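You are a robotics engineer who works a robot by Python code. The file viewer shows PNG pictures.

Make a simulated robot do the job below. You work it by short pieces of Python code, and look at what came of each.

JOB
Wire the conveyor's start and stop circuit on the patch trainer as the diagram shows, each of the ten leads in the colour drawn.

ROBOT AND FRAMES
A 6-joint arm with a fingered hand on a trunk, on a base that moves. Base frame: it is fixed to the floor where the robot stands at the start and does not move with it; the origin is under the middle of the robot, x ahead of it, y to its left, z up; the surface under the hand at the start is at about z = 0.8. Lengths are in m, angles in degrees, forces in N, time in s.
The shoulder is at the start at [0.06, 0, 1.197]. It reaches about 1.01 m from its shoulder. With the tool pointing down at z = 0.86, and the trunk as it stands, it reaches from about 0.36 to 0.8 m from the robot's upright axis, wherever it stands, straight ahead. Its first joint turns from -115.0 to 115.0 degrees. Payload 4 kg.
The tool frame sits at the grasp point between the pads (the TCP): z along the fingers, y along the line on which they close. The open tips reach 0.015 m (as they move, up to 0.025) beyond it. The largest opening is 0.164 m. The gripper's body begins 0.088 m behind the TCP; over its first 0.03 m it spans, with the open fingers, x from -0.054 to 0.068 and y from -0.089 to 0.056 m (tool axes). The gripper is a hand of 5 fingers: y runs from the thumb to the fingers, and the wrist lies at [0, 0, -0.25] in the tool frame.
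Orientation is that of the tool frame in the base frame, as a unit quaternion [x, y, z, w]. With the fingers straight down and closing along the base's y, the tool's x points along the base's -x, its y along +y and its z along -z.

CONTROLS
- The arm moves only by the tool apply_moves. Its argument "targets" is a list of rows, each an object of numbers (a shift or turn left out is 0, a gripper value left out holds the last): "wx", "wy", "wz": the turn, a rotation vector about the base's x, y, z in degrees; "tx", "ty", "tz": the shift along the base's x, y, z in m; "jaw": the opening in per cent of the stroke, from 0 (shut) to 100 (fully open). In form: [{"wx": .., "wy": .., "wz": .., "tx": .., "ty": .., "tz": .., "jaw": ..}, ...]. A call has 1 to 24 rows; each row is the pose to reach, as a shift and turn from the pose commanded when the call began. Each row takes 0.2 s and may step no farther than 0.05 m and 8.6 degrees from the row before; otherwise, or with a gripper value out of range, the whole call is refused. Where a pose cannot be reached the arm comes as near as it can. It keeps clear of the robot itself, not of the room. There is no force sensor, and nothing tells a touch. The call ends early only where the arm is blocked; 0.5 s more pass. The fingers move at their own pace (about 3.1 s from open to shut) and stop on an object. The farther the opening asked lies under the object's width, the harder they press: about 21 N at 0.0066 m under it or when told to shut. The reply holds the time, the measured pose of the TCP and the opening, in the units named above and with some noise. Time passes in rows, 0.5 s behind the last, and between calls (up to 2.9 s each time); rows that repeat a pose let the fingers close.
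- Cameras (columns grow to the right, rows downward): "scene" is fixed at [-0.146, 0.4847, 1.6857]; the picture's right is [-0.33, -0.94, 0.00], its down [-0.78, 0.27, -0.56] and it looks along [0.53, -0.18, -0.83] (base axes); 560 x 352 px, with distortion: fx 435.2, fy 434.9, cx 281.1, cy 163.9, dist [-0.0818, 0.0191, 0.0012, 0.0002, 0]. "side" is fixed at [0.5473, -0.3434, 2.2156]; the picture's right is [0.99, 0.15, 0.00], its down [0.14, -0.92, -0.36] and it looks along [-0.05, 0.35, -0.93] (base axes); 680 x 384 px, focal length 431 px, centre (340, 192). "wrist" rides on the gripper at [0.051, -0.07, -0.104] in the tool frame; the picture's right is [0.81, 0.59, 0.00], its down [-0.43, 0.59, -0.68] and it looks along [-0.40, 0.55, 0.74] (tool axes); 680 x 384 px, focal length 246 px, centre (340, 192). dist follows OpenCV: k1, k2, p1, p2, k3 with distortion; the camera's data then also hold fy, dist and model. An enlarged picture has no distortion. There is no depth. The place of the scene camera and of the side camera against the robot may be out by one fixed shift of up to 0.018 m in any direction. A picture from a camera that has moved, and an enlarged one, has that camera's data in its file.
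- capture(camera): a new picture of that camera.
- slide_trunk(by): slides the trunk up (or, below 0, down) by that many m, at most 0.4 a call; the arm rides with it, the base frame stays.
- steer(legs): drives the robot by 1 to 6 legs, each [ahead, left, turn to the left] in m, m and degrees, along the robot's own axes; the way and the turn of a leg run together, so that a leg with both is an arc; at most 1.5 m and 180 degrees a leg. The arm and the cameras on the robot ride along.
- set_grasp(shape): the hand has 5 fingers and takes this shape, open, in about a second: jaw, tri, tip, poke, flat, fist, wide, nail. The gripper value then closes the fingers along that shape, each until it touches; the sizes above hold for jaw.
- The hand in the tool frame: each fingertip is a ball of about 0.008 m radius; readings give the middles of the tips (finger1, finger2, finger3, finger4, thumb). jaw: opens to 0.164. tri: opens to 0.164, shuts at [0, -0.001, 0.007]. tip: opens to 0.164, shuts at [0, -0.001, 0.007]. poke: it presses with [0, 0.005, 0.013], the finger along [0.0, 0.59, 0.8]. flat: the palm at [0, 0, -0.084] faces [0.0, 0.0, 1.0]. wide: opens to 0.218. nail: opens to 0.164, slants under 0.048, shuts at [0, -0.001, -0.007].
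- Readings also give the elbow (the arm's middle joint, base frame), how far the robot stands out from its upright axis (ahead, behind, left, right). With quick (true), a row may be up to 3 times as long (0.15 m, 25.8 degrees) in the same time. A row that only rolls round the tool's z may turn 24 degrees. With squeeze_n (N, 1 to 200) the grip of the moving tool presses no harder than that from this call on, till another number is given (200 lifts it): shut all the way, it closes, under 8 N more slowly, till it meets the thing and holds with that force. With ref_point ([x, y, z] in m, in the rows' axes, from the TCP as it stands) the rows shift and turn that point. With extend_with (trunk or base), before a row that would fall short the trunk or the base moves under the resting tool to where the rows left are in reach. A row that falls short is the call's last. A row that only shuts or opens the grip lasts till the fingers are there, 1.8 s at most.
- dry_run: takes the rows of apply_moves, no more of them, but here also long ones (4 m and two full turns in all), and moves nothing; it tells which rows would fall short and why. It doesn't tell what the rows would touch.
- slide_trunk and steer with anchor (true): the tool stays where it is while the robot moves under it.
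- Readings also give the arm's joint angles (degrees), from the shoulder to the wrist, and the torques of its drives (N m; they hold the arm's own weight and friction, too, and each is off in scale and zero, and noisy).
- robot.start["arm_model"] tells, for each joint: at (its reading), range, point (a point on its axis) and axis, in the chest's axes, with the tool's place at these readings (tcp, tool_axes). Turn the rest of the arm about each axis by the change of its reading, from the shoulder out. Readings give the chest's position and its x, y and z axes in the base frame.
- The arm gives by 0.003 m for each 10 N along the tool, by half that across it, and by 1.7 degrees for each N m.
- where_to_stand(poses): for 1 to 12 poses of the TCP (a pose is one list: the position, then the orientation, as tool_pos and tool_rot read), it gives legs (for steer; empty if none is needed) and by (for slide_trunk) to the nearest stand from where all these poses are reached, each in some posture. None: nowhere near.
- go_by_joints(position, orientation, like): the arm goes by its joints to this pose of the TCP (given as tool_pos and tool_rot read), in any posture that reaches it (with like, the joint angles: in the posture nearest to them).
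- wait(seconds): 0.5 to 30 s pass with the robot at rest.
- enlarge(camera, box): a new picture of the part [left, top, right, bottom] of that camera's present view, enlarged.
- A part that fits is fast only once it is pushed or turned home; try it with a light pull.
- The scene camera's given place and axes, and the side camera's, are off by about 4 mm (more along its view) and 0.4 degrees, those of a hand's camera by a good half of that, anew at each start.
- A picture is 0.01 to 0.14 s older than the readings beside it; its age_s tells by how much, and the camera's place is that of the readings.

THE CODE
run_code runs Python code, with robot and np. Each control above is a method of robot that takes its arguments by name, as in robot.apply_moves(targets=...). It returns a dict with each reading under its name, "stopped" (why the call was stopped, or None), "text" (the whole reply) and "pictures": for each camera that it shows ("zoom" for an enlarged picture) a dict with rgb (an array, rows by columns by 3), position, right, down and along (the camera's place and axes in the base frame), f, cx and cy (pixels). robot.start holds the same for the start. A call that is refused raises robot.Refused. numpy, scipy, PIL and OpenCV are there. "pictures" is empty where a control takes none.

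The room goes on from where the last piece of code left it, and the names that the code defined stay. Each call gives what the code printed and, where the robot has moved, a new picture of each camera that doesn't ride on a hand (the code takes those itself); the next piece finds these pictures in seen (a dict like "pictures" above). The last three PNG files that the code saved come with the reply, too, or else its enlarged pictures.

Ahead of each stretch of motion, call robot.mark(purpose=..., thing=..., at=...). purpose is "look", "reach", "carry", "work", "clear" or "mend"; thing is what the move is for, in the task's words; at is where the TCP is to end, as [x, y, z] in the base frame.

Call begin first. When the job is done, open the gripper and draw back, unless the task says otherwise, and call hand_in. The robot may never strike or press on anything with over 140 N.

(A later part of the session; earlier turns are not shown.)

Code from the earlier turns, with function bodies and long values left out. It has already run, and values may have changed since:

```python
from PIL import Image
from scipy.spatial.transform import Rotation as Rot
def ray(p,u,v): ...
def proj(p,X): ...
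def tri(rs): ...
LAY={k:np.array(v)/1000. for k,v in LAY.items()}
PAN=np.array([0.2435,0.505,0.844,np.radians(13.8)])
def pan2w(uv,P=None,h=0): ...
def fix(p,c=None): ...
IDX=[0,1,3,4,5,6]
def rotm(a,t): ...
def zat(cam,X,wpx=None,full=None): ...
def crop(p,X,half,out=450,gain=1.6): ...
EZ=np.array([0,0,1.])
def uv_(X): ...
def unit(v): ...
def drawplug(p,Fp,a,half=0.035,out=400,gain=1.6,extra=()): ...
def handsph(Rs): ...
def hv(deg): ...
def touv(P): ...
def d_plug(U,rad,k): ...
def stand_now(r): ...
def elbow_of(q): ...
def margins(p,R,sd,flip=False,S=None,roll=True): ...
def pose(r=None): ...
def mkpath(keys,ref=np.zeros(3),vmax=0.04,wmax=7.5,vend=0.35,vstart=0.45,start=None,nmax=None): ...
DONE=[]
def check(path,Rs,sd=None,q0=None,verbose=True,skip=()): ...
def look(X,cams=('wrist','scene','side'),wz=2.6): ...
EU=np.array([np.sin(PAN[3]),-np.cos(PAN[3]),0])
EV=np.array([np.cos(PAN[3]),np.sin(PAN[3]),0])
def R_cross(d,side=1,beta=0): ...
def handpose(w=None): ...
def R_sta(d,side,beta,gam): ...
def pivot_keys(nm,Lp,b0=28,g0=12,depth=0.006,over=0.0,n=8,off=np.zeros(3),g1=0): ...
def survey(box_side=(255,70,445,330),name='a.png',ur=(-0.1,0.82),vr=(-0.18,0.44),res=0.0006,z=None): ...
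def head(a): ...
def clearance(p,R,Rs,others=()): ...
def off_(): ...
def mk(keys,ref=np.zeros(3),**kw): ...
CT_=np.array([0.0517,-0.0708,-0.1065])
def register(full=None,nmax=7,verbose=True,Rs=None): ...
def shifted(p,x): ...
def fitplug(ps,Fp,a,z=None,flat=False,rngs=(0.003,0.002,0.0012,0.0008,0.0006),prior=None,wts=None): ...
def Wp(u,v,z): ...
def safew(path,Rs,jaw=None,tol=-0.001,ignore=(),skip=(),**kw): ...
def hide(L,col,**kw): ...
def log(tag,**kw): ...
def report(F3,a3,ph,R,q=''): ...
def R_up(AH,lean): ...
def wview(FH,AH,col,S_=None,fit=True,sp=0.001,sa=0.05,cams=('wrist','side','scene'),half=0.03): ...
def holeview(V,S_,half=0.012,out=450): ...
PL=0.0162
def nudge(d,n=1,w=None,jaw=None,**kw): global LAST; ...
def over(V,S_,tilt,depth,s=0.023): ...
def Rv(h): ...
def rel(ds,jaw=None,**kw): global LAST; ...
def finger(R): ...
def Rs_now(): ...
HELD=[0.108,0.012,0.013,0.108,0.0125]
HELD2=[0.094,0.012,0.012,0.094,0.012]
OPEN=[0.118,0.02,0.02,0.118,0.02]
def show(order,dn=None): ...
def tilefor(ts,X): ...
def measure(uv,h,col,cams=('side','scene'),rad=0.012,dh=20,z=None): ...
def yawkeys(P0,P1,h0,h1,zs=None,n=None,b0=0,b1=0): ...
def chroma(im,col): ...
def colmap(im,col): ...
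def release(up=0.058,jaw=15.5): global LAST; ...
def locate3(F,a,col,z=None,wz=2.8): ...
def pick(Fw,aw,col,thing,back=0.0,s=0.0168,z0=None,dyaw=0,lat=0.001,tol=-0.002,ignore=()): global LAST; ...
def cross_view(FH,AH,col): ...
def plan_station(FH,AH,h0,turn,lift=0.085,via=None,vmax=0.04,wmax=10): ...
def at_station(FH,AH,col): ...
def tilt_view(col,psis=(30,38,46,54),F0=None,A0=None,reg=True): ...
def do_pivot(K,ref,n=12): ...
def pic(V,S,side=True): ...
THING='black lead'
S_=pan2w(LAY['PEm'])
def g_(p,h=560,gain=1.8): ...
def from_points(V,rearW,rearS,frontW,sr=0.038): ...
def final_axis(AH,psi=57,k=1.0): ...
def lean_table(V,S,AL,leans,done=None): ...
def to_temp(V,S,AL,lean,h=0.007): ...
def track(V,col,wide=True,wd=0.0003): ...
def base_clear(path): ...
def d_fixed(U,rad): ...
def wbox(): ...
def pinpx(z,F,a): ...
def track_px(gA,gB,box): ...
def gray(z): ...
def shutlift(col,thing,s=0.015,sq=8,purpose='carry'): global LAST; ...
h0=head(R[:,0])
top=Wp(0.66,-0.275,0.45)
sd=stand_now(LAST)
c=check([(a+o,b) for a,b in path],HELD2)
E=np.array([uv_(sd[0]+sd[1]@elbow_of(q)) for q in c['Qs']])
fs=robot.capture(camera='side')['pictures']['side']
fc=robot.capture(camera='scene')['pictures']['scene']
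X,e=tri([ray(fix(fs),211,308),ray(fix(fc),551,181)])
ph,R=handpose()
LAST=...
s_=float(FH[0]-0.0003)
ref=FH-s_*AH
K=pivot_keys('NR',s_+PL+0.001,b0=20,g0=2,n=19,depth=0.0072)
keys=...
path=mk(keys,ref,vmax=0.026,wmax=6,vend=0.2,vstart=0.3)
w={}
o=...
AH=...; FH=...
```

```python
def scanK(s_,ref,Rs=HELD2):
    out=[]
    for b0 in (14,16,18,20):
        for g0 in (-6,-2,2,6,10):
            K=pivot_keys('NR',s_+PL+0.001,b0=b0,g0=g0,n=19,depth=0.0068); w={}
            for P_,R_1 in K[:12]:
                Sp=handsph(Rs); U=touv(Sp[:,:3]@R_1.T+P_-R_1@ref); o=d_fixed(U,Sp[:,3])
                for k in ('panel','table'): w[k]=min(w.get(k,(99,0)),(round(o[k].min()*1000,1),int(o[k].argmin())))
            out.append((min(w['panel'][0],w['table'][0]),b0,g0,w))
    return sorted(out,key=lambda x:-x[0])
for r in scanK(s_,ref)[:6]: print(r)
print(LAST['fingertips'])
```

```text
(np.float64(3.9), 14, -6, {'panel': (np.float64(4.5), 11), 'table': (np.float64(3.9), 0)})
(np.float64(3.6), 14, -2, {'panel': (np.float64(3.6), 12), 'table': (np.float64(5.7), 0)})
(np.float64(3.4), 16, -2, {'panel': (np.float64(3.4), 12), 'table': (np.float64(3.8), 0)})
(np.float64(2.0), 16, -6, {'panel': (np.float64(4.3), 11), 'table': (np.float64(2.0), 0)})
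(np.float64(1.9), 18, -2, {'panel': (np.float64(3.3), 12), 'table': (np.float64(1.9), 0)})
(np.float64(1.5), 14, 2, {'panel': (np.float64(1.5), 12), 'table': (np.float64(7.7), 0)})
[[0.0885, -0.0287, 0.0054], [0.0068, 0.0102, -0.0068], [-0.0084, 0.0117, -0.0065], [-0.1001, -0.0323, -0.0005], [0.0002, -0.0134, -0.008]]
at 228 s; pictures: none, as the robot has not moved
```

```python
K=pivot_keys('NR',s_+PL+0.001,b0=16,g0=-2,n=19,depth=0.0068)
keys=[(Wp(0.686,-0.05,1.158),Rv(180)),(Wp(0.668,-0.04,1.118),Rv(180)),(Wp(0.605,-0.008,1.06),Rv(180)),(Wp(0.555,0.012,0.97),R_cross(hv(180),1,3)),(Wp(0.505,-0.052,0.89),R_cross(hv(182),1,9)),(K[0][0]+0.02*EU+0.008*EZ-0.002*EV,R_sta(hv(181),1,15,-2)),(K[0][0]+0.005*EU,K[0][1])]
path=mk(keys,ref,vmax=0.026,wmax=6,vend=0.2,vstart=0.3)
if safew(path,HELD2,jaw=0):
    FH,AH,im,x=at_station(FH,AH,'K'); log('station')
    Image.fromarray(np.hstack([im,g_(robot.enlarge(camera='side',box=[235,190,345,330])['pictures']['zoom'],450,1.5)])).save('a.png')
```

```text
rows 23 joint margin 9 chest 0.111 step 28 min q5 12 end [ 24.  33. 138. -85.  14.  60.] {'panel': 6, 'table': 4}
t 237.9 err mm [-0.9 -0.2  0.4] deg 0.36 width 0.0104 q [24.2, 32.1, 0.0, 137.7, -82.2, 13.7, 56.6]
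front [15.6 -0.8 -4.8] axis [ 0.999 -0.026 -0.041] psi -2 (31, 33) ['T s=15.1 d=14.2', 'f2 s=8.8 d=11.1', 'f3 s=23.6 d=12.0'] off chord 3.6 | tip [ 0.4218 -0.0677] -6.9 over panel tilt 76.5
no sockets seen
tip [ 0.4218 -0.0677] 6.9 under the top
station tips R [ 93.   12.2  13.6 105.2  14.3] z [ 5.4 -7.6 -8.  -0.5 -7.2] az [ -18.   56.  125. -162.  -90.] tq [0.87, -16.69, -0.88, -1.7, 0.02, 0.12, 0.02]
at 238 s; pictures: scene, side, a.png
```

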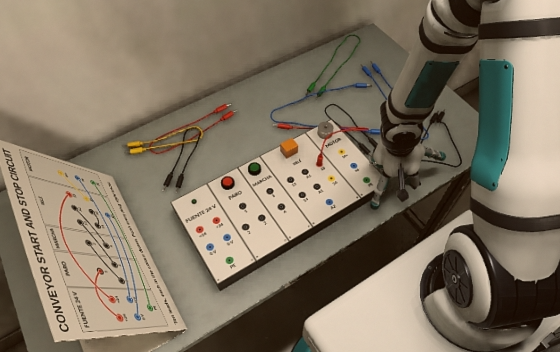

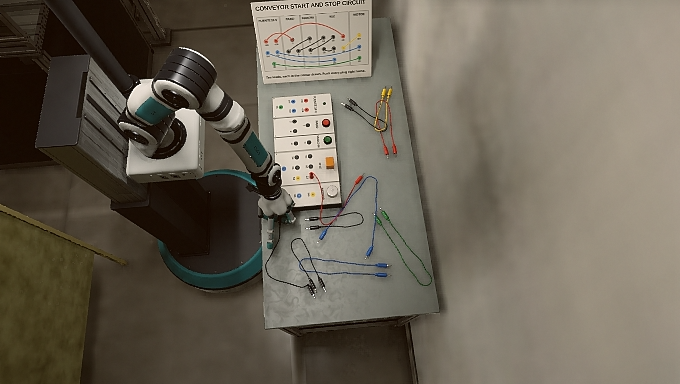

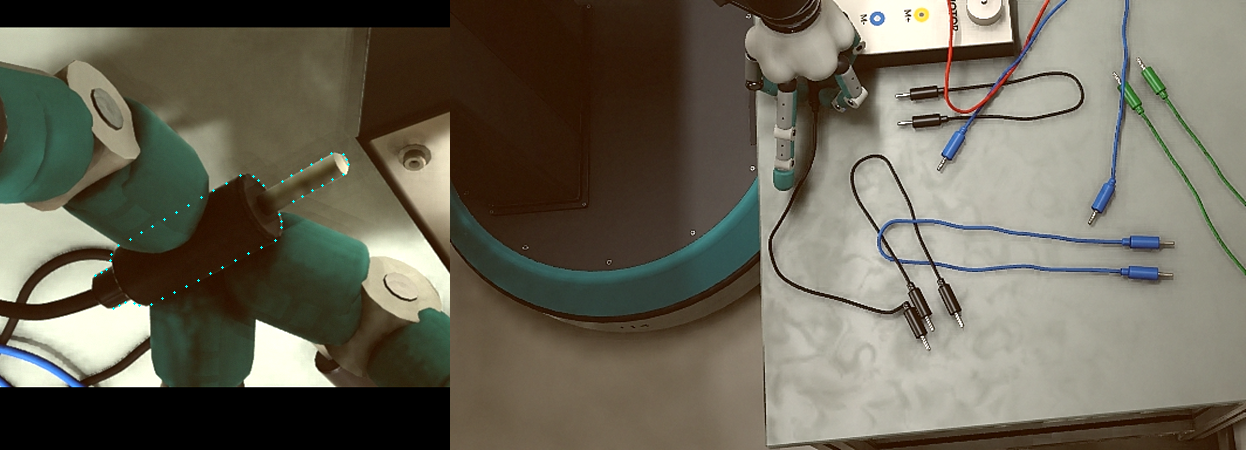

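```python
def do_pivot(K,ref,n=12,i0=0):
    robot.mark(purpose='work',thing=THING+': tip the plug pin-down against the panel wall',at=list(map(float,K[n-1][0])))
    return safew(mk(K[i0:n],ref,vmax=0.004,wmax=3,vstart=0.7,vend=0.6),HELD2,jaw=0,tol=-0.002)
def wall_view(col,s0=0.015):
    """the tipped plug with its pin on the wall; wrist and side pictures"""
    x=register()[0]; ph,R=handpose(); ph=ph+x[:3]
    L=hide(look(ph+R@np.array([0.003,0,0.003]),('wrist','side'),wz=3.0),col,ph=ph,R=R); L[0]=dict(shifted(L[0],x),hide=L[0]['hide'],col=col)
    h0=L[0]['hide']; c=L[0]['position']
    def under(P):
        t=(PAN[2]-c[2])/(P[:,2]-c[2]); U=touv(c+(P-c)*t[:,None]); return (t<1)&(U[:,0]<0.417)&(U[:,1]>-0.078)
    L[0]['hide']=lambda P:h0(P)|under(P); O=pan2w((0.4172,0)); ch=unit([-0.33,0.944,0]); best=None
    def pr(f,b): return np.array([((f+0.0142*b-O)@EU)/0.0003,((R.T@(f-0.02*b-ph))@ch-0.0003)/0.0004])
    for v in (-0.073,-0.0675,-0.062,-0.056):
        for h in (-0.004,-0.008,-0.012):
            T=pan2w((0.4172,v),h=h); a=unit(T-(ph+R@np.array([-0.006,-0.0015,-0.004])))
            F,A,q=fitplug(L[:1],T-0.0142*a,a,rngs=(0.003,0.002,0.0012,0.0007,0.0004),prior=pr)
            if best is None or q[0]>best[2][0]: best=(F,A,q)
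    F,a,q=best; V=dict(x=x,ph=ph,R=R,F=F,a=a,L=L,cam=c,q=q); V['FH'],V['AH']=report(F,a,ph,R,q); return V
if do_pivot(K,ref):
    log('pivot'); print(LAST['gripper_width']); V=wall_view('K')
    Image.fromarray(np.hstack([drawplug(p,V['F'],V['a'],0.034,550,3.0) for p in V['L']])).save('a.png')
```

```text
rows 9 joint margin 9 chest 0.114 step 11 min q5 11 end [ 27.  29. 137. -25.  12.  -3.] {'panel': 3, 'table': 3}
t 240.9 err mm [ 0.2  1.6 -0.2] deg 0.56 width 0.0081 q [26.7, 27.7, 0.0, 137.6, -25.4, 11.9, -1.8]
pivot tips R [ 93.    8.6  13.2 105.2  12. ] z [ 5.4 -8.9 -6.7 -0.5 -7.4] az [ -18.   50.  128. -162.  -88.] tq [-0.06, -15.86, -0.97, -2.0, -0.05, -0.02, 0.08]
0.0081
wrist tied to ['PEm'] shift [-1.1 -0.7 -1. ] [-0.01  0.02 -0.  ] rms 0.0
front [6.2 0.6 7.7] axis [0.659 0.128 0.741] psi 48 (19, 20) ['T s=16.6 d=12.0', 'f2 s=12.0 d=13.0', 'f3 s=18.9 d=12.4'] off chord 2.5 | tip [ 0.416  -0.0652] -8.3 over panel tilt 36.2
at 241 s; pictures: scene, side, a.png
```

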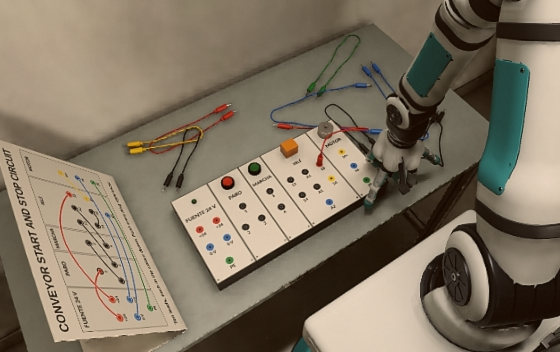

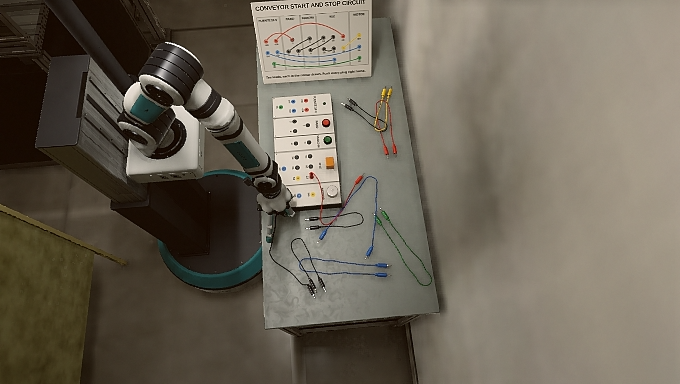

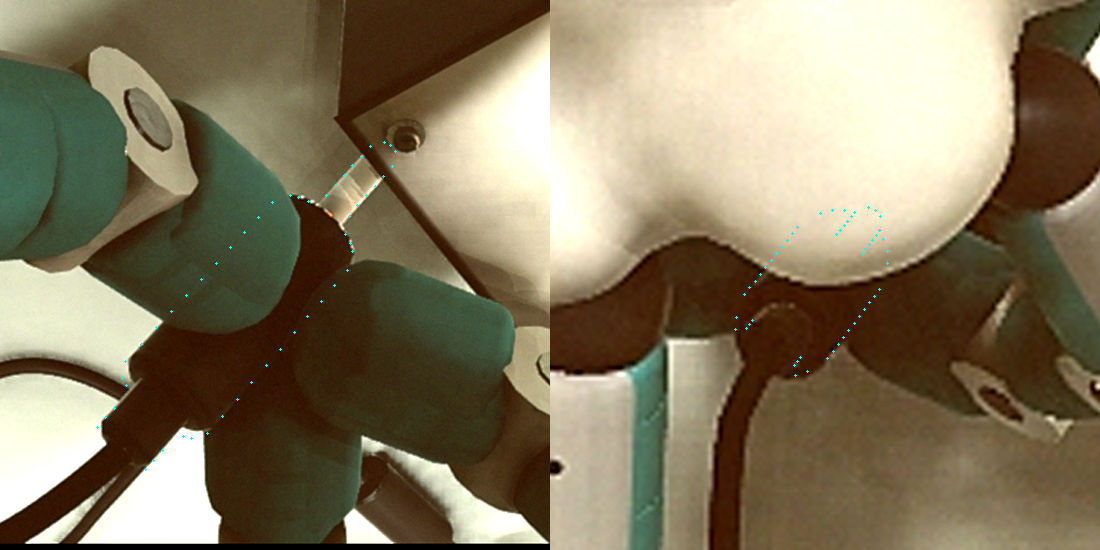

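```python
CH=unit([-0.33,0.944,0])
def pinch_s(V):
    return float((V['FH']-np.array([-0.0045,0,-0.0055]))@V['AH'])
def lean_table(V,S,AL,leans,done=None,dep1=0.0105):
    done=DONE if done is None else done; s=pinch_s(V); pinH=V['FH']-s*V['AH']; q0=np.array(LAST['joint angles'])[IDX]; out=[]
    for lean in leans:
        Ri=R_up(AL,lean); w={}; a0_=Ri@V['AH']; jm=99
        for a,dep in ((a0_,-0.006),(a0_,0.003),(-EZ,0.004),(-EZ,dep1)):
            p=S-(s+PL-dep)*a-Ri@pinH
            for Rs in (HELD,HELD2):
                Sp=handsph(Rs); U=touv(Sp[:,:3]@Ri.T+p); o=d_fixed(U,Sp[:,3])
                for k in done: o[k]=d_plug(U,Sp[:,3],k)
                for k,v in o.items(): w[k]=min(w.get(k,9),v.min())
            q,j,cm=min([margins(p,Ri,stand_now(LAST),f) for f in (False,True)],key=lambda x:np.abs(x[0]-q0).sum()); jm=min(jm,j)
        print(lean,'tool x %.0f'%head(Ri[:,0]),'tilt %.0f'%np.degrees(np.arccos(-a0_[2])),'jm %.0f'%jm,{k:round(v*1000) for k,v in w.items() if v<0.02})
def track(V,col,wide=True,wd=0.0003):
    V2=wview(V['FH'],V['AH'],col,fit=False); ph,R=V2['ph'],V2['R']; c=CH; s=pinch_s(V); pin=V['FH']-s*V['AH']; best=None
    def pr(f,b):
        P=R.T@(f-s*b-ph); return np.array([(P-pin)@c/wd,((R.T@b)@c-V['AH']@c)/0.02])
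    for d in ((0,-4,4,-8,8,-13,-19) if wide else (0,)):
        a=rotm(c,np.radians(-d))@V['AH']; F,A,q=fitplug(V2['L'][:1],ph+R@(pin+s*a),R@a,rngs=(0.002,0.0012,0.0008,0.0005,0.0004),prior=pr)
        if best is None or q[0]>best[2][0]+1: best=(F,A,q)
    V2.update(F=best[0],a=best[1],q=best[2]); V2['FH'],V2['AH']=report(best[0],best[1],ph,R,best[2]); return V2
def to_temp(V,S,AL,lean,h=0.006,via=None):
    Ri=R_up(AL,lean); ph,R=handpose(); tipH=V['FH']+PL*V['AH']; T=ph+R@tipH
    Rm=(Rot.from_matrix(R)*Rot.from_rotvec(0.35*(Rot.from_matrix(R).inv()*Rot.from_matrix(Ri)).as_rotvec())).as_matrix()
    dr=unit(Ri@(tipH-CT_)); end=S-dr*h/abs(dr[2])
    robot.mark(purpose='carry',thing=THING+': stand the plug in a free socket',at=list(map(float,end-Ri@tipH)))
    T2=T.copy(); T2[2]=PAN[2]+0.011
    return safew(mk([(T+0.003*EU+0.006*EZ,R),(T2+0.003*EU,Rm)]+[(X,Ri) for X in (via or [])]+[(end+0.006*EZ+0.008*EU-0.001*EV,Ri),(end,Ri)],tipH,vmax=0.022 if via else 0.014,wmax=6.5),HELD2,jaw=0)
AL=final_axis(V['AH'],62); print(AL,pinch_s(V)); lean_table(V,S_,AL,range(168,204,6))
```

```text
[0.473  0.063  0.8788] 0.016936816448089816
168 tool x 177 tilt 14 jm 13 {'panel': -18, 'table': 8}
174 tool x -177 tilt 14 jm 11 {'panel': -9, 'table': 8}
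180 tool x -171 tilt 14 jm 9 {'panel': -3, 'table': 8}
186 tool x -165 tilt 14 jm 7 {'panel': 6, 'table': 8}
192 tool x -159 tilt 14 jm 5 {'panel': 6, 'table': 8}
198 tool x -153 tilt 14 jm 3 {'panel': 6, 'table': 8}
at 241 s; pictures: none, as the robot has not moved
```

```python
if to_temp(V,S_,AL,190):
    log('hover'); V=track(V,'K'); Image.fromarray(pic(V,S_)).save('a.png')
```

```text
rows 9 joint margin 4 chest 0.110 step 21 min q5 12 end [  2.  29. 142. -85.  28.  63.] {'panel': 9, 'table': 24}
t 243.1 err mm [-0.6 -0.5  0.6] deg 0.19 width 0.0076 q [2.1, 27.5, 0.0, 143.1, -84.2, 27.9, 62.1]
hover tips R [ 93.    8.6  13.2 105.2  12. ] z [ 5.4 -8.9 -6.7 -0.5 -7.4] az [ -18.   50.  128. -162.  -88.] tq [0.29, -15.13, -1.28, -0.89, -0.19, 0.44, 0.08]
wrist tied to ['PEm', '13'] shift [-0.8  1.2  0.4] [ 0.11 -0.02 -0.04] rms 0.2
front [6.1 1.  9.2] axis [0.634 0.135 0.761] psi 50 (30, 31) ['T s=17.9 d=12.4', 'f2 s=13.4 d=13.4', 'f3 s=19.9 d=12.3'] off chord 2.9 | tip [ 0.3743 -0.0538] 6.2 over panel tilt 12.1
at 243 s; pictures: scene, side, a.png
```

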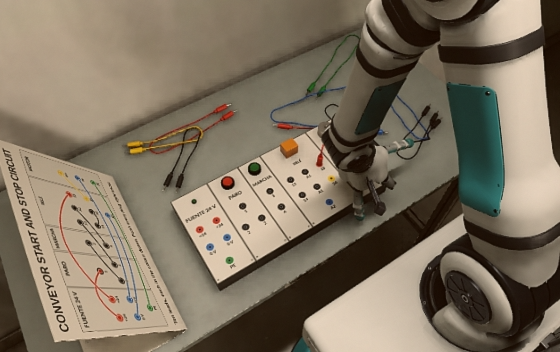

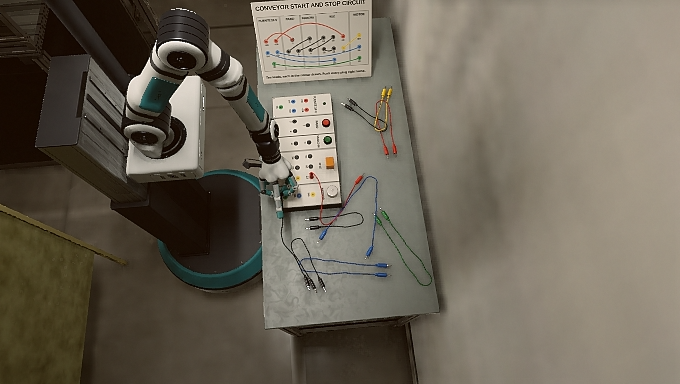

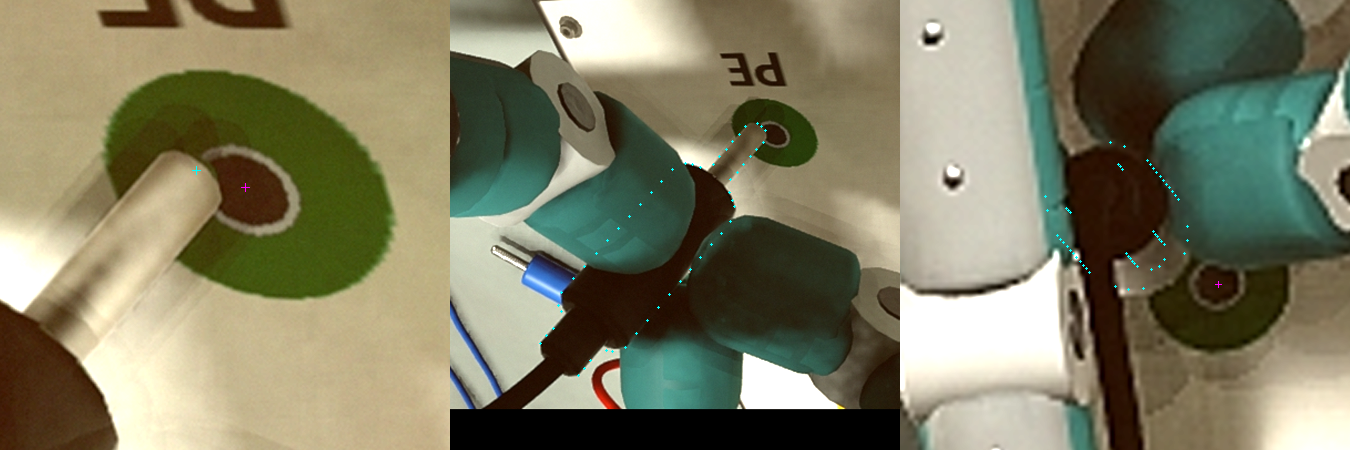

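```python
def into_mouth(V,S,depth=0.0024):
    T=V['F']+PL*V['a']; dr=unit(T-V['cam']); d1=S-dr*0.0012/abs(dr[2])+0.0012*EZ-T; d2=S+0.0002*EZ-T; d3=d2+(depth+0.0002)*V['a']/abs(V['a'][2])*[0.5,0.5,1]
    robot.mark(purpose='work',thing=THING+': stand the plug in a free socket',at=list(map(float,pose()[0]+d3)))
    rel([d1*0.6,d1,d2,d3])
def in_view(V,S,col,wd=0.0003,free=False):
    s=pinch_s(V); pin=V['FH']-s*V['AH']; V2=wview(V['FH'],V['AH'],col,fit=False); ph,R=V2['ph'],V2['R']
    P=ph+R@pin; a=unit(S-0.001*EZ-P); p=V2['L'][0]; h0=p['hide']; p=dict(p,hide=lambda X:h0(X)|(X[:,2]<PAN[2]+0.001)); best=None
    def pr(f,b):
        m=f+b*(PAN[2]-0.001-f[2])/b[2]; fh,bh=R.T@(f-ph),R.T@b; P2=fh+bh*((pin-fh)@bh)
        return np.r_[(m-S)[:2]/0.0002,(P2-pin)@CH/wd]
    for ds in (0,-0.002,-0.004,0.002):
        F,A,q=fitplug([p],P+(s+ds)*a,a,rngs=(0.0025,0.0015,0.001,0.0006,0.0004),prior=pr)
        if best is None or q[0]>best[2][0]: best=(F,A,q)
    V2.update(F=best[0],a=best[1],q=best[2]); V2['FH'],V2['AH']=report(best[0],best[1],ph,R,best[2]); return V2
into_mouth(V,S_); V=in_view(V,S_,'K'); log('mouth'); Image.fromarray(pic(V,S_)).save('a.png')
```

```text
t 244.6 width 0.0076 
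wrist tied to ['A2', 'PEm', 'M+', '13'] shift [-1.6  1.4 -0.1] [ 0.01 -0.02  0.01] rms 0.3
front [6.1 0.4 9.1] axis [0.633 0.095 0.768] psi 50 (19, 22) ['T s=17.4 d=12.5', 'f2 s=13.6 d=13.3', 'f3 s=20.2 d=12.0'] off chord 2.7 | tip [ 0.3756 -0.0472] -2.8 over panel tilt 11.3
mouth tips R [ 93.    8.6  13.2 105.2  12. ] z [ 5.4 -8.9 -6.7 -0.5 -7.4] az [ -18.   50.  128. -162.  -88.] tq [-0.52, -15.37, -0.65, -1.53, -0.03, 0.36, 0.0]
at 245 s; pictures: scene, side, a.png
```

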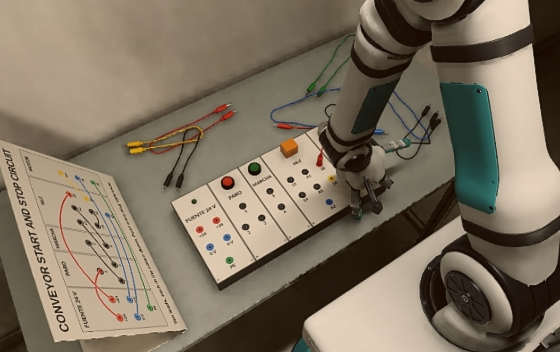

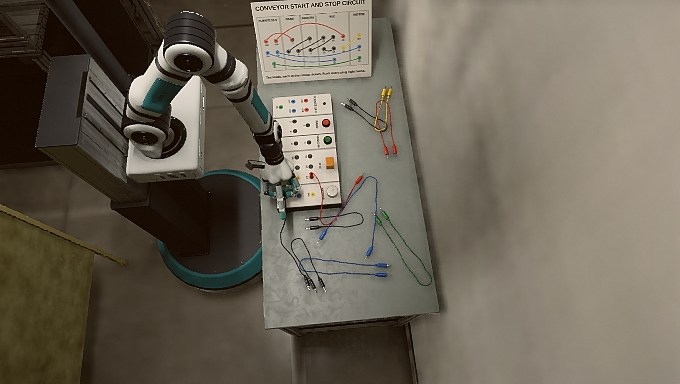

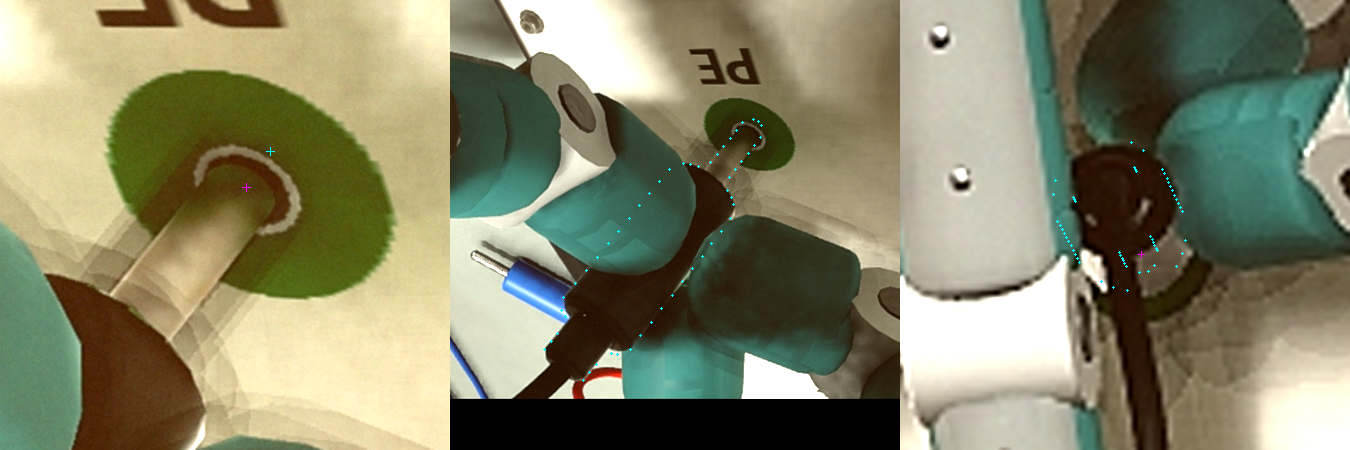

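```python
def stand_it(V,S,end=0.0118,sq=13):
    s=pinch_s(V); t0=np.degrees(np.arccos(-V['a'][2])); d0=max(PAN[2]-(V['F']+PL*V['a'])[2],0.002); n=max(2,int(np.ceil(t0/4)))
    ds=[over(V,S,t0*(1-(i+1)/n),d0+(0.0055-d0)*((i+1)/n)**1.5,s) for i in range(n)]+[over(V,S,0,z,s) for z in np.linspace(0.0055,end,4)[1:]]
    rel(ds,jaw=0,squeeze_n=sq)
stand_it(V,S_); V=in_view(V,S_,'K'); log('stood'); Image.fromarray(pic(V,S_)).save('a.png'); print(clearance(V['ph'],V['R'],Rs_now()))
```

```text
t 246.1 width 0.0073 
wrist tied to ['13', 'M+'] shift [-0.5  0.4 -0.2] [-0.01  0.    0.02] rms 0.0
front [ 2.2  0.2 12.1] axis [0.447 0.089 0.89 ] psi 63 (19, 20) ['T s=19.2 d=12.8', 'f2 s=18.0 d=14.1', 'f3 s=19.7 d=13.6'] off chord 3.2 | tip [ 0.3762 -0.0469] -10.8 over panel tilt 2.1
stood tips R [ 93.    7.3  14.6 105.2  12. ] z [  5.4 -10.   -5.9  -0.5  -7.4] az [ -18.   47.  125. -162.  -88.] tq [-0.91, -13.97, -0.87, -0.76, -0.02, -0.37, -0.02]
{'panel': (8, 9), 'table': (9, 0)}
at 246 s; pictures: scene, side, a.png
```

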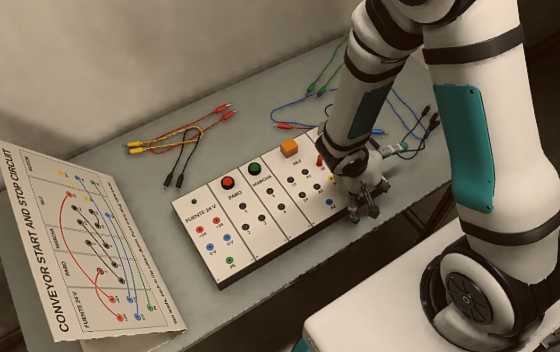

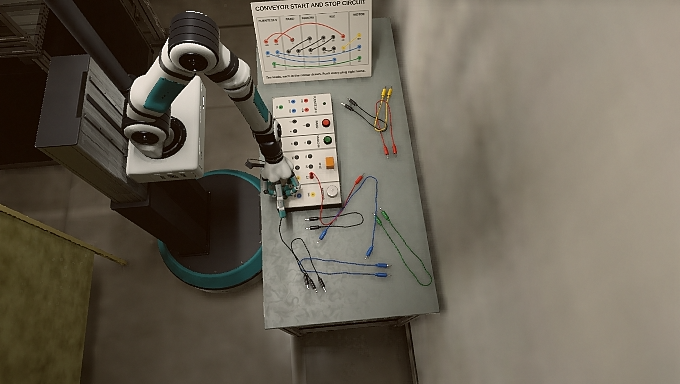

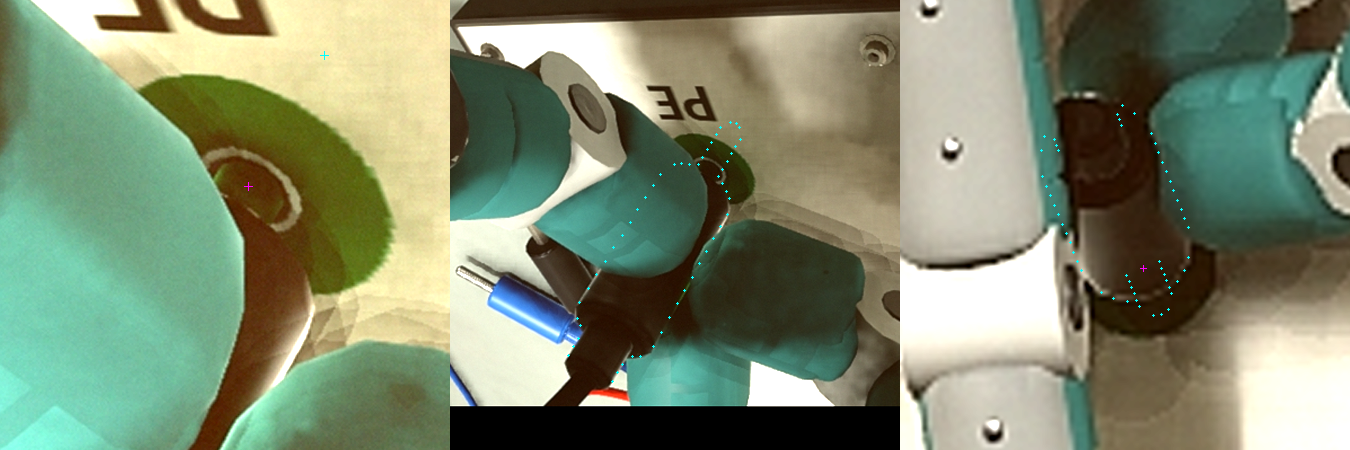

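```python
ts=survey(box_side=(255,190,400,330),ur=(0.36,0.82),vr=(-0.15,0.16),res=0.0005)
```

```text
at 246 s; pictures: a.png
```

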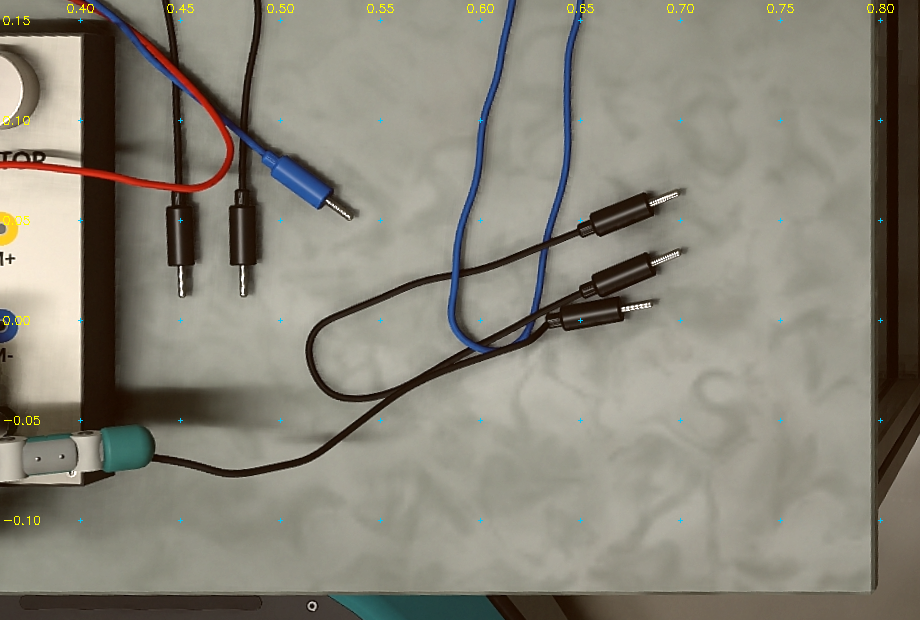

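```python
def stand_view(S,col,hgt,cams=('wrist','scene','side')):
    """a plug standing in socket S, from the open hand over it"""
    x,obs=register(); ph,R=handpose(); ph=ph+x[:3]
    L=hide(look(S+0.02*EZ,cams,wz=3.2),col,ph=ph,R=R); L[0]=dict(shifted(L[0],x),hide=L[0]['hide'],col=col)
    h0=L[0]['hide']; p=dict(L[0],hide=lambda X:h0(X)|(X[:,2]<PAN[2]+0.001)); best=None
    def pr(f,b):
        m=f+b*(PAN[2]-0.002-f[2])/b[2]; return np.r_[(m-S)[:2]/0.0002,b[:2]/0.02]
    for dz in (0,-0.002,0.002,0.004):
        F,A,q=fitplug([p],S+(hgt+dz)*EZ,-EZ,rngs=(0.002,0.0012,0.0008,0.0005,0.0004),prior=pr)
        if best is None or q[0]>best[2][0]: best=(F,A,q)
    V=dict(x=x,ph=ph,R=R,F=best[0],a=best[1],L=L,cam=L[0]['position'],q=best[2]); V['FH'],V['AH']=report(V['F'],V['a'],ph,R,best[2]); return V
def upright(V,S,col,yaw,skip=()):
    o=V['ph']-pose()[0]; hgt=(V['F']-S)[2]; ref=np.array([0,0,-0.007]); Pg=S+(hgt+0.0262)*EZ; R1=Rv(yaw); cur=V['ph']+V['R']@ref
    robot.mark(purpose='reach',thing=THING+': grip the standing plug from above',at=list(map(float,Pg-R1@ref)))
    path=[(pose()[0]+0.001*EZ,pose()[1])]+mkpath([(0.5*(cur+Pg)+0.001*EZ-o,Rot.from_matrix([V['R'],R1]).mean().as_matrix()),(Pg-o,R1)],ref,vmax=0.005,wmax=7,vstart=0.25,vend=0.25)
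    if not safew(path,OPEN,jaw=15,skip=skip): return None
    return stand_view(S,col,hgt)
def grip_out(V,S,col,sq=14):
    global LAST
    P=V['F']-0.0262*V['a']; d=P-(V['ph']+V['R']@np.array([0,0,-0.007])); print('centre',np.round(d*1000,1)); r=dict(tx=float(d[0]),ty=float(d[1]),tz=float(d[2]))
    LAST=robot.apply_moves(targets=[dict(r,jaw=15),dict(r,jaw=0)],squeeze_n=sq); print('shut',LAST['clock'],LAST['gripper_width'])
    robot.mark(purpose='carry',thing=THING,at=list(map(float,pose()[0]+0.02*EZ)))
    nudge((PL-(V['F']-S)[2]+0.008)*EZ,4)
    V=wview(np.array([0,0,0.0198]),np.array([0,0,1.]),col,fit=False,cams=('wrist','scene','side')); ph,R=V['ph'],V['R']; best=None
    pr=lambda f,b:np.r_[((f+PL*b-S)[:2])/0.0005,(R.T@(f-0.027*b-ph))[:2]/0.0008]
    for dz in (0,-0.002,0.002,0.004):
        F,A,q=fitplug(V['L'][:1],V['F']-dz*EZ,V['a'],rngs=(0.0025,0.0015,0.001,0.0006,0.0004),prior=pr)
        if best is None or q[0]>best[2][0]: best=(F,A,q)
    V.update(F=best[0],a=best[1],q=best[2]); V['FH'],V['AH']=report(V['F'],V['a'],ph,R,best[2]); return V
def pic3(V,S,n=2,out=400): return np.hstack([drawplug(p,V['F'],V['a'],0.033,out,2.2,extra=[S]) for p in V['L'][:n]])
V=upright(V,S_,'K',190); im0=pic3(V,S_); Image.fromarray(im0).save('a.png')
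if V['q'][0]>=18 and np.linalg.norm(V['FH'][:2])<0.005:
    V=grip_out(V,S_,'K'); Image.fromarray(np.hstack([im0,pic3(V,S_)])).save('a.png')
```

```text
rows 8 joint margin 6 chest 0.123 step 27 min q5 14 end [ 21.  28. 135.   0.  17. -31.] {'panel': 5, 'table': 13}
t 248.3 err mm [ 2.4 -1.7 -1.7] deg 0.19 width 0.0242 q [21.1, 27.0, 0.0, 135.5, 0.2, 17.7, -31.5]
wrist tied to ['24', 'M+'] shift [-0.4  0.1 -0.1] [-0.01 -0.01  0.03] rms 0.1
front [ 1.2 -0.  17.5] axis [ 0.008 -0.007  1.   ] psi 89 (25, 26) ['T s=24.6 d=20.2', 'f2 s=25.0 d=19.8', 'f3 s=24.9 d=21.5'] off chord -7.1 | tip [ 0.3761 -0.0473] -11.4 over panel tilt 0.7
centre [-0.2  1.   1.7]
shut 249.8 0.0072
t 251.1 width 0.0074 
wrist tied to ['PEm', '24', '3'] shift [-0.4  0.   0.2] [ 0.02 -0.   -0.03] rms 0.1
front [ 0.6  0.7 19.1] axis [0.047 0.032 0.998] psi 87 (21, 22) ['T s=25.6 d=11.9', 'f2 s=25.9 d=11.7', 'f3 s=25.9 d=12.6'] off chord -2.5 | tip [ 0.3742 -0.0463] 7.9 over panel tilt 3.1
at 251 s; pictures: scene, side, a.png
```

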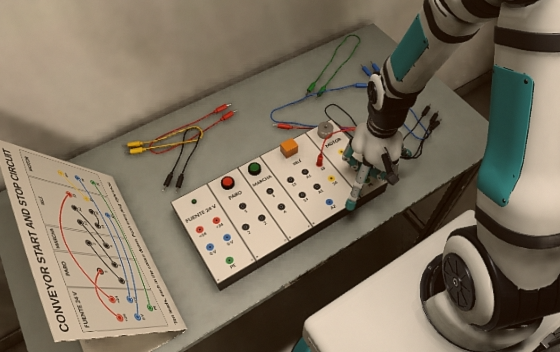

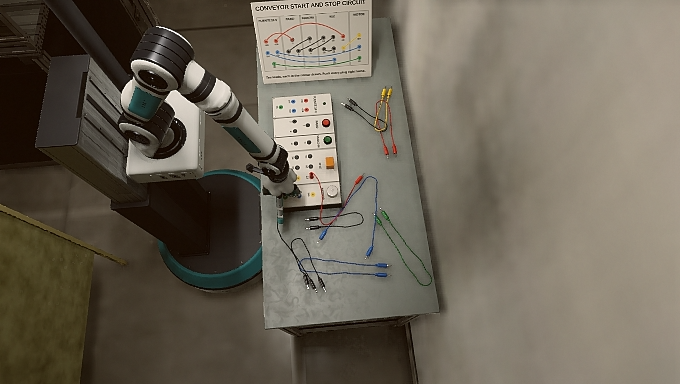

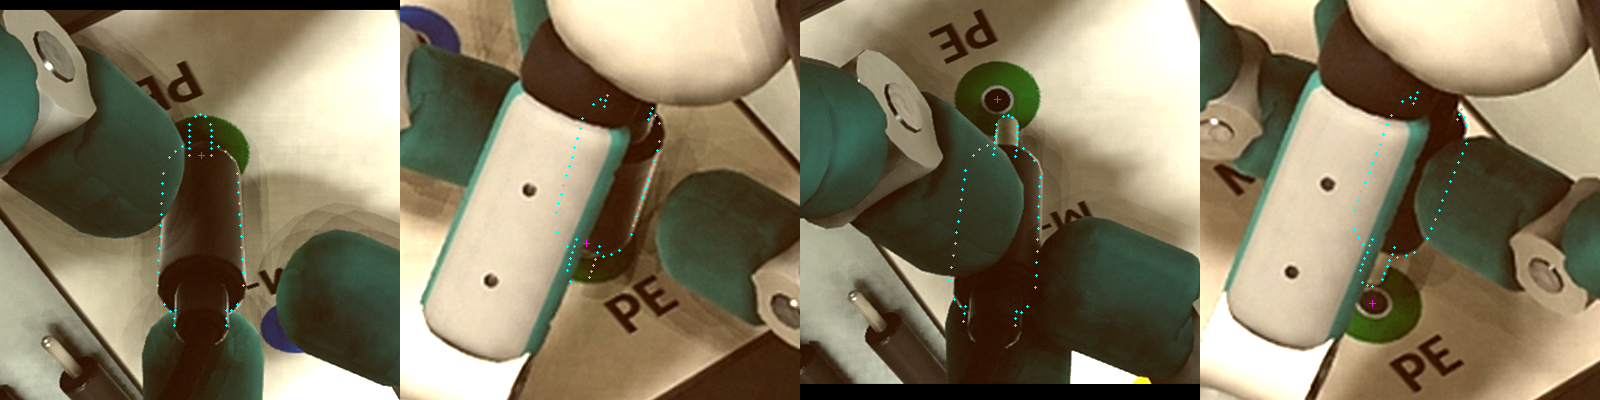

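```python
show(['M+'])
robot.mark(purpose='mend',thing='black lead: draw its loose plug clear of the other lead',at=list(map(float,Wp(0.635,-0.325,0.875))))
path=mk([(Wp(0.41,-0.06,0.895),Rv(192)),(Wp(0.50,-0.12,0.90),Rv(203)),(Wp(0.595,-0.23,0.885),Rv(220)),(Wp(0.635,-0.325,0.875),Rv(232))],vmax=0.04,vend=0.25)
if safew(path,HELD2,jaw=0):
    print(LAST['gripper_width']); ts=survey(box_side=(230,190,400,330),ur=(0.40,0.82),vr=(-0.25,0.12),res=0.0007)
```

```text
M+ 6-57(18@42) 105-111(7@108) 150-210(15@180) 249-273(15@261) 321-327(7@324)
rows 13 joint margin 11 chest 0.044 step 10 min q5 21 end [  82.   29.  130.    0.   22. -135.] {}
t 254.9 err mm [0.1 1.1 1.3] deg 0.22 width 0.007 q [81.9, 27.4, 0.0, 130.2, -0.1, 22.3, -133.8]
0.007
at 258 s; pictures: scene, side, a.png
```

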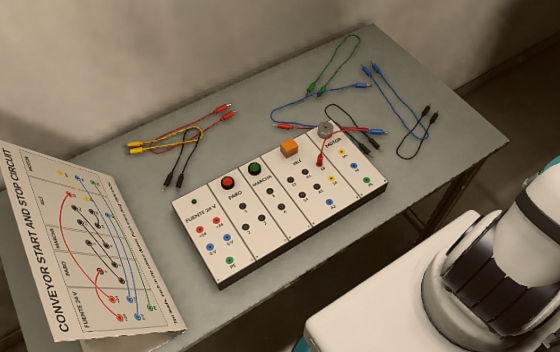

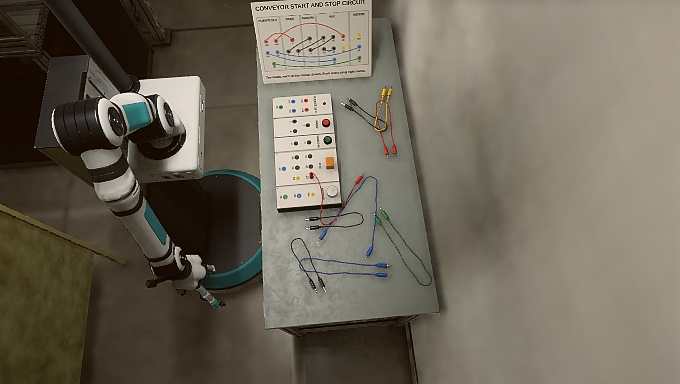

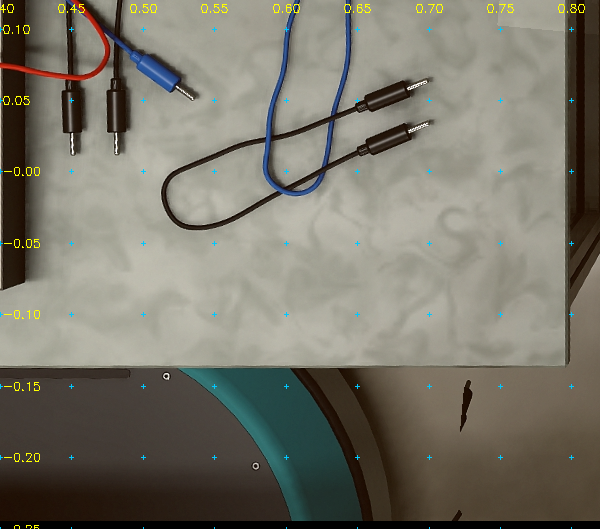

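```python
def ramp(path_keys,ref=np.zeros(3),v=0.036,wmax=7,nr=5):
    """as mk, with ramps of one swing's time at both ends"""
    dense=mk(path_keys,ref,vmax=0.004,wmax=0.004/v*wmax,vstart=1,vend=1); p0=pose(); dense=[p0]+dense; Ln=(len(dense)-1)*0.004
    n=max(2*nr,int(np.ceil(Ln/v))+nr); i=np.arange(n)+0.5; w=np.minimum(1,np.minimum(i/nr,(n-i)/nr)); c=np.cumsum(w)/w.sum()*(len(dense)-1)
    out=[]
    for x in c:
        j=min(int(x),len(dense)-2); t=x-j; out.append((dense[j][0]*(1-t)+t*dense[j+1][0],Rot.from_matrix([dense[j][1],dense[j+1][1]]).mean([1-t+1e-9,t+1e-9]).as_matrix()))
    return out
fs=robot.enlarge(camera='side',box=[150,230,280,340])['pictures']['zoom']; wf=robot.capture(camera='wrist')['pictures']['wrist']
Image.fromarray(np.hstack([g_(fs,450,2.5),g_(wf,450,2.2)])).save('a.png')
path=ramp([(Wp(0.66,-0.30,1.02),Rv(228)),(Wp(0.65,-0.22,1.175),Rv(218)),(Wp(0.52,-0.06,1.19),Rv(205)),(Wp(0.32,0.0,1.19),Rv(195)),(Wp(0.075,0.012,1.17),Rv(190))],v=0.05)
o=off_(); c=check([(a+o,b) for a,b in path],HELD2); print(len(path),max(np.linalg.norm(path[i+1][0]-path[i][0]) for i in range(len(path)-1)))
```

```text
rows 21 joint margin 10 chest 0.081 step 12 min q5 23 end [-25.   1. 113.  -0.  66.  14.] {}
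21 0.06221759980168617
at 264 s; pictures: a.png
```

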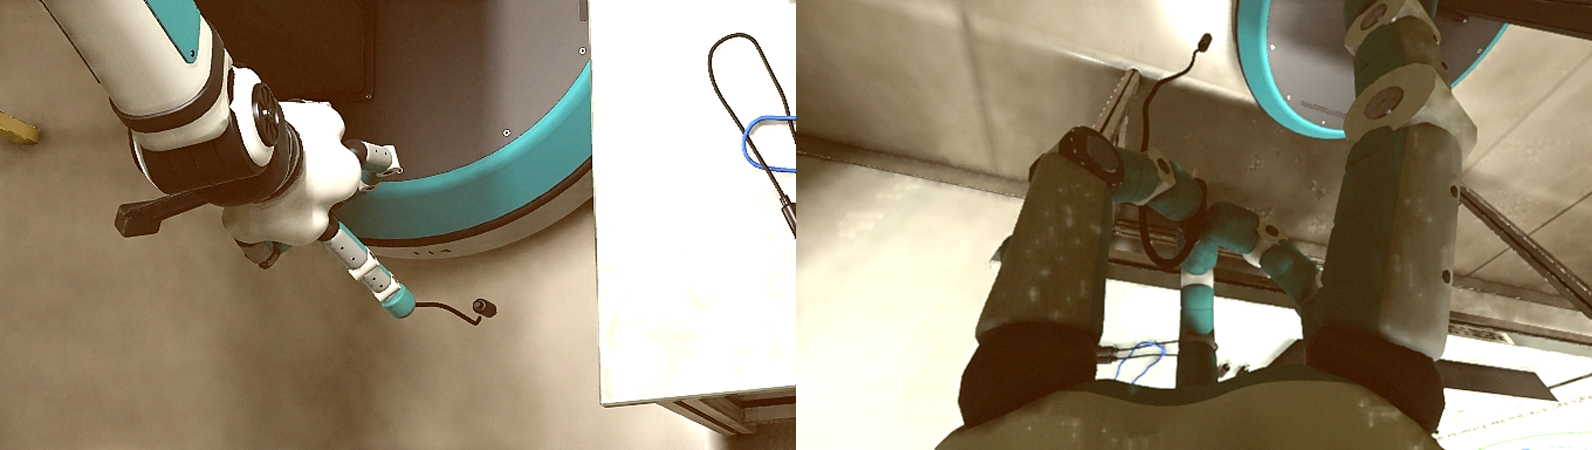

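```python
k=384/450; X,e=tri([ray(fix(fs),485*k,308*k),ray(fix(wf),(1204-796)*k,42*k)]); ph,R=handpose(); hangH=R.T@(X-ph); print(np.round(hangH,3),e)
goal=Wp(0.105,0.0,1.17)-Rv(190)@hangH*[1,1,0]; print(uv_(goal))
robot.mark(purpose='mend',thing='black lead: lay its loose plug on the free part of the panel',at=list(map(float,goal)))
path=ramp([(Wp(0.66,-0.30,1.02),Rv(228)),(Wp(0.65,-0.22,1.175),Rv(218)),(Wp(0.52,-0.06,1.195),Rv(205)),(Wp(0.32,0.0,1.195),Rv(195)),(goal,Rv(190))],v=0.045)
if safew(path,HELD2,jaw=0,quick=True):
    print(LAST['gripper_width'])
```

```text
[-0.009  0.005  0.49 ] [np.float64(0.024368497533905683), np.float64(0.024368497533905742)]
[ 0.0965 -0.0065  1.17  ]
rows 23 joint margin 10 chest 0.081 step 11 min q5 22 end [-23.  -4. 118.  -0.  66.  13.] {}
t 274.1 err mm [-1.  -1.   1.4] deg 0.43 width 0.0067 q [-22.4, -4.7, 0.0, 117.9, 0.2, 66.5, 11.8]
0.0067
at 274 s; pictures: scene, side
```

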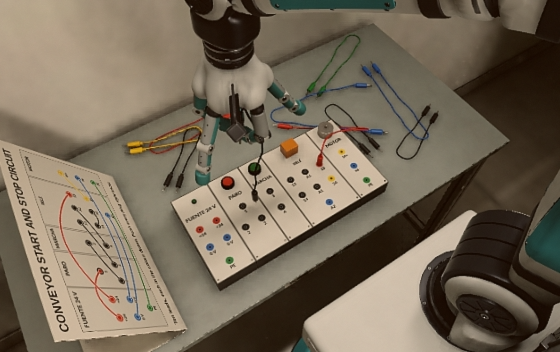

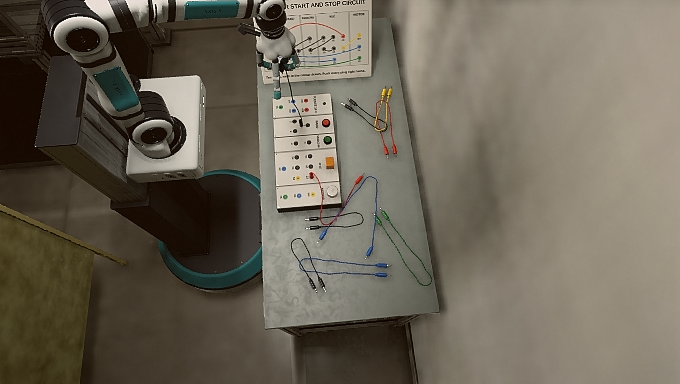

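```python
def darkblob(p,X,col='K',rad=0.035):
    q=fix(p); u=proj(q,X); sc=q['f']/((X-q['position'])@q['along']); m=colmap(np.asarray(p['rgb']),col)
    return m,u,sc
X,e=tri([ray(fix(seen['side']),301,122),ray(fix(seen['scene']),254,195)]); print(np.round(uv_(X),3),e,np.round(uv_(handpose()[0]),3))
ims=[]
for i in range(3):
    ims.append(np.vstack([crop(zat(c,X),X,0.06,300,1.6)[0] for c in ('side','scene')]))
Image.fromarray(np.hstack(ims)).save('a.png')
```

```text
[0.125 0.026 0.901] [np.float64(0.00024220406893439242), np.float64(0.00024220406893442884)] [ 0.095 -0.007  1.171]
at 281 s; pictures: a.png
```

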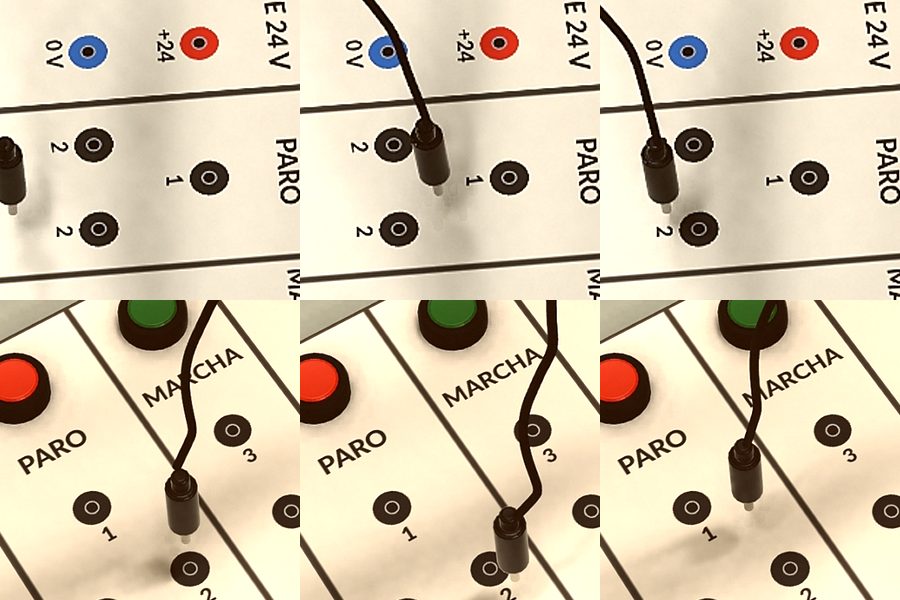

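```python
def hover_fit(V,col):
    V2=wview(V['FH'],V['AH'],col,fit=False,cams=('wrist','scene','side')); ph,R=V2['ph'],V2['R']; pin=V['FH']-0.026*V['AH']; tp=V['FH']+PL*V['AH']; dr=unit(tp-CT_); best=None
    pr=lambda f,b:np.r_[(R.T@(f-0.026*b-ph)-pin)/0.0006,((R.T@(f+PL*b-ph)-tp)@dr)/0.0006]
    for rng in ((0.0015,0.001,0.0006,0.0004),(0.004,0.003,0.002,0.001,0.0006,0.0004)):
        o=fitplug(V2['L'][:1],V2['F'],V2['a'],rngs=rng,prior=pr)
        if best is None or o[2][0]>best[2][0]+1: best=o
    V2.update(F=best[0],a=best[1],q=best[2]); V2['FH'],V2['AH']=report(best[0],best[1],ph,R,best[2]); return V2
def pich(V,S): return np.hstack([holeview(V,S,out=400),pic3(V,S)])
S2=pan2w(LAY['M+']); tipH=V['FH']+PL*V['AH']; R1=Rv(182); end=S2+0.005*EZ-R1@tipH
robot.mark(purpose='carry',thing='black lead: lay the loose plug down and park the held one in a free socket',at=list(map(float,end)))
keys=[(Wp(0.096,-0.007,1.143),Rv(190)),(Wp(0.105,-0.007,1.135),Rv(190)),(Wp(0.135,-0.008,1.115),Rv(190)),(Wp(0.205,-0.012,1.045),Rv(188)),(Wp(0.29,-0.012,0.975),Rv(185)),(Wp(0.36,0.015,0.925),Rv(183)),(end+0.012*EZ,R1),(end,R1)]
if safew(mk(keys,vmax=0.022,vend=0.25,vstart=0.3),HELD2,jaw=0):
    V=hover_fit(V,'K'); print(np.round((uv_(V['F']+PL*V['a'])-uv_(S2))*1000,1)); Image.fromarray(pich(V,S2)).save('a.png')
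```

```text
rows 23 joint margin 12 chest 0.126 step 3 min q5 27 end [ 17.  32. 120.   0.  27. -19.] {'panel': 27, '23': 24}
t 287.5 err mm [ 1.  -1.7 -1.7] deg 0.34 width 0.0067 q [17.1, 31.9, 0.0, 120.6, 0.2, 27.7, -19.3]
wrist tied to ['M-', 'M+'] shift [-1.5 -1.1 -0.9] [-0.01  0.03  0.01] rms 0.1
front [ 0.3  1.  18.8] axis [0.061 0.056 0.997] psi 85 (19, 20) ['T s=26.7 d=10.3', 'f2 s=27.1 d=12.4', 'f3 s=24.5 d=12.3'] off chord -2.1 | tip [0.3788 0.0459] 2.4 over panel tilt 4.7
[ 2.9 -1.2  2.4]
at 287 s; pictures: scene, side, a.png
```

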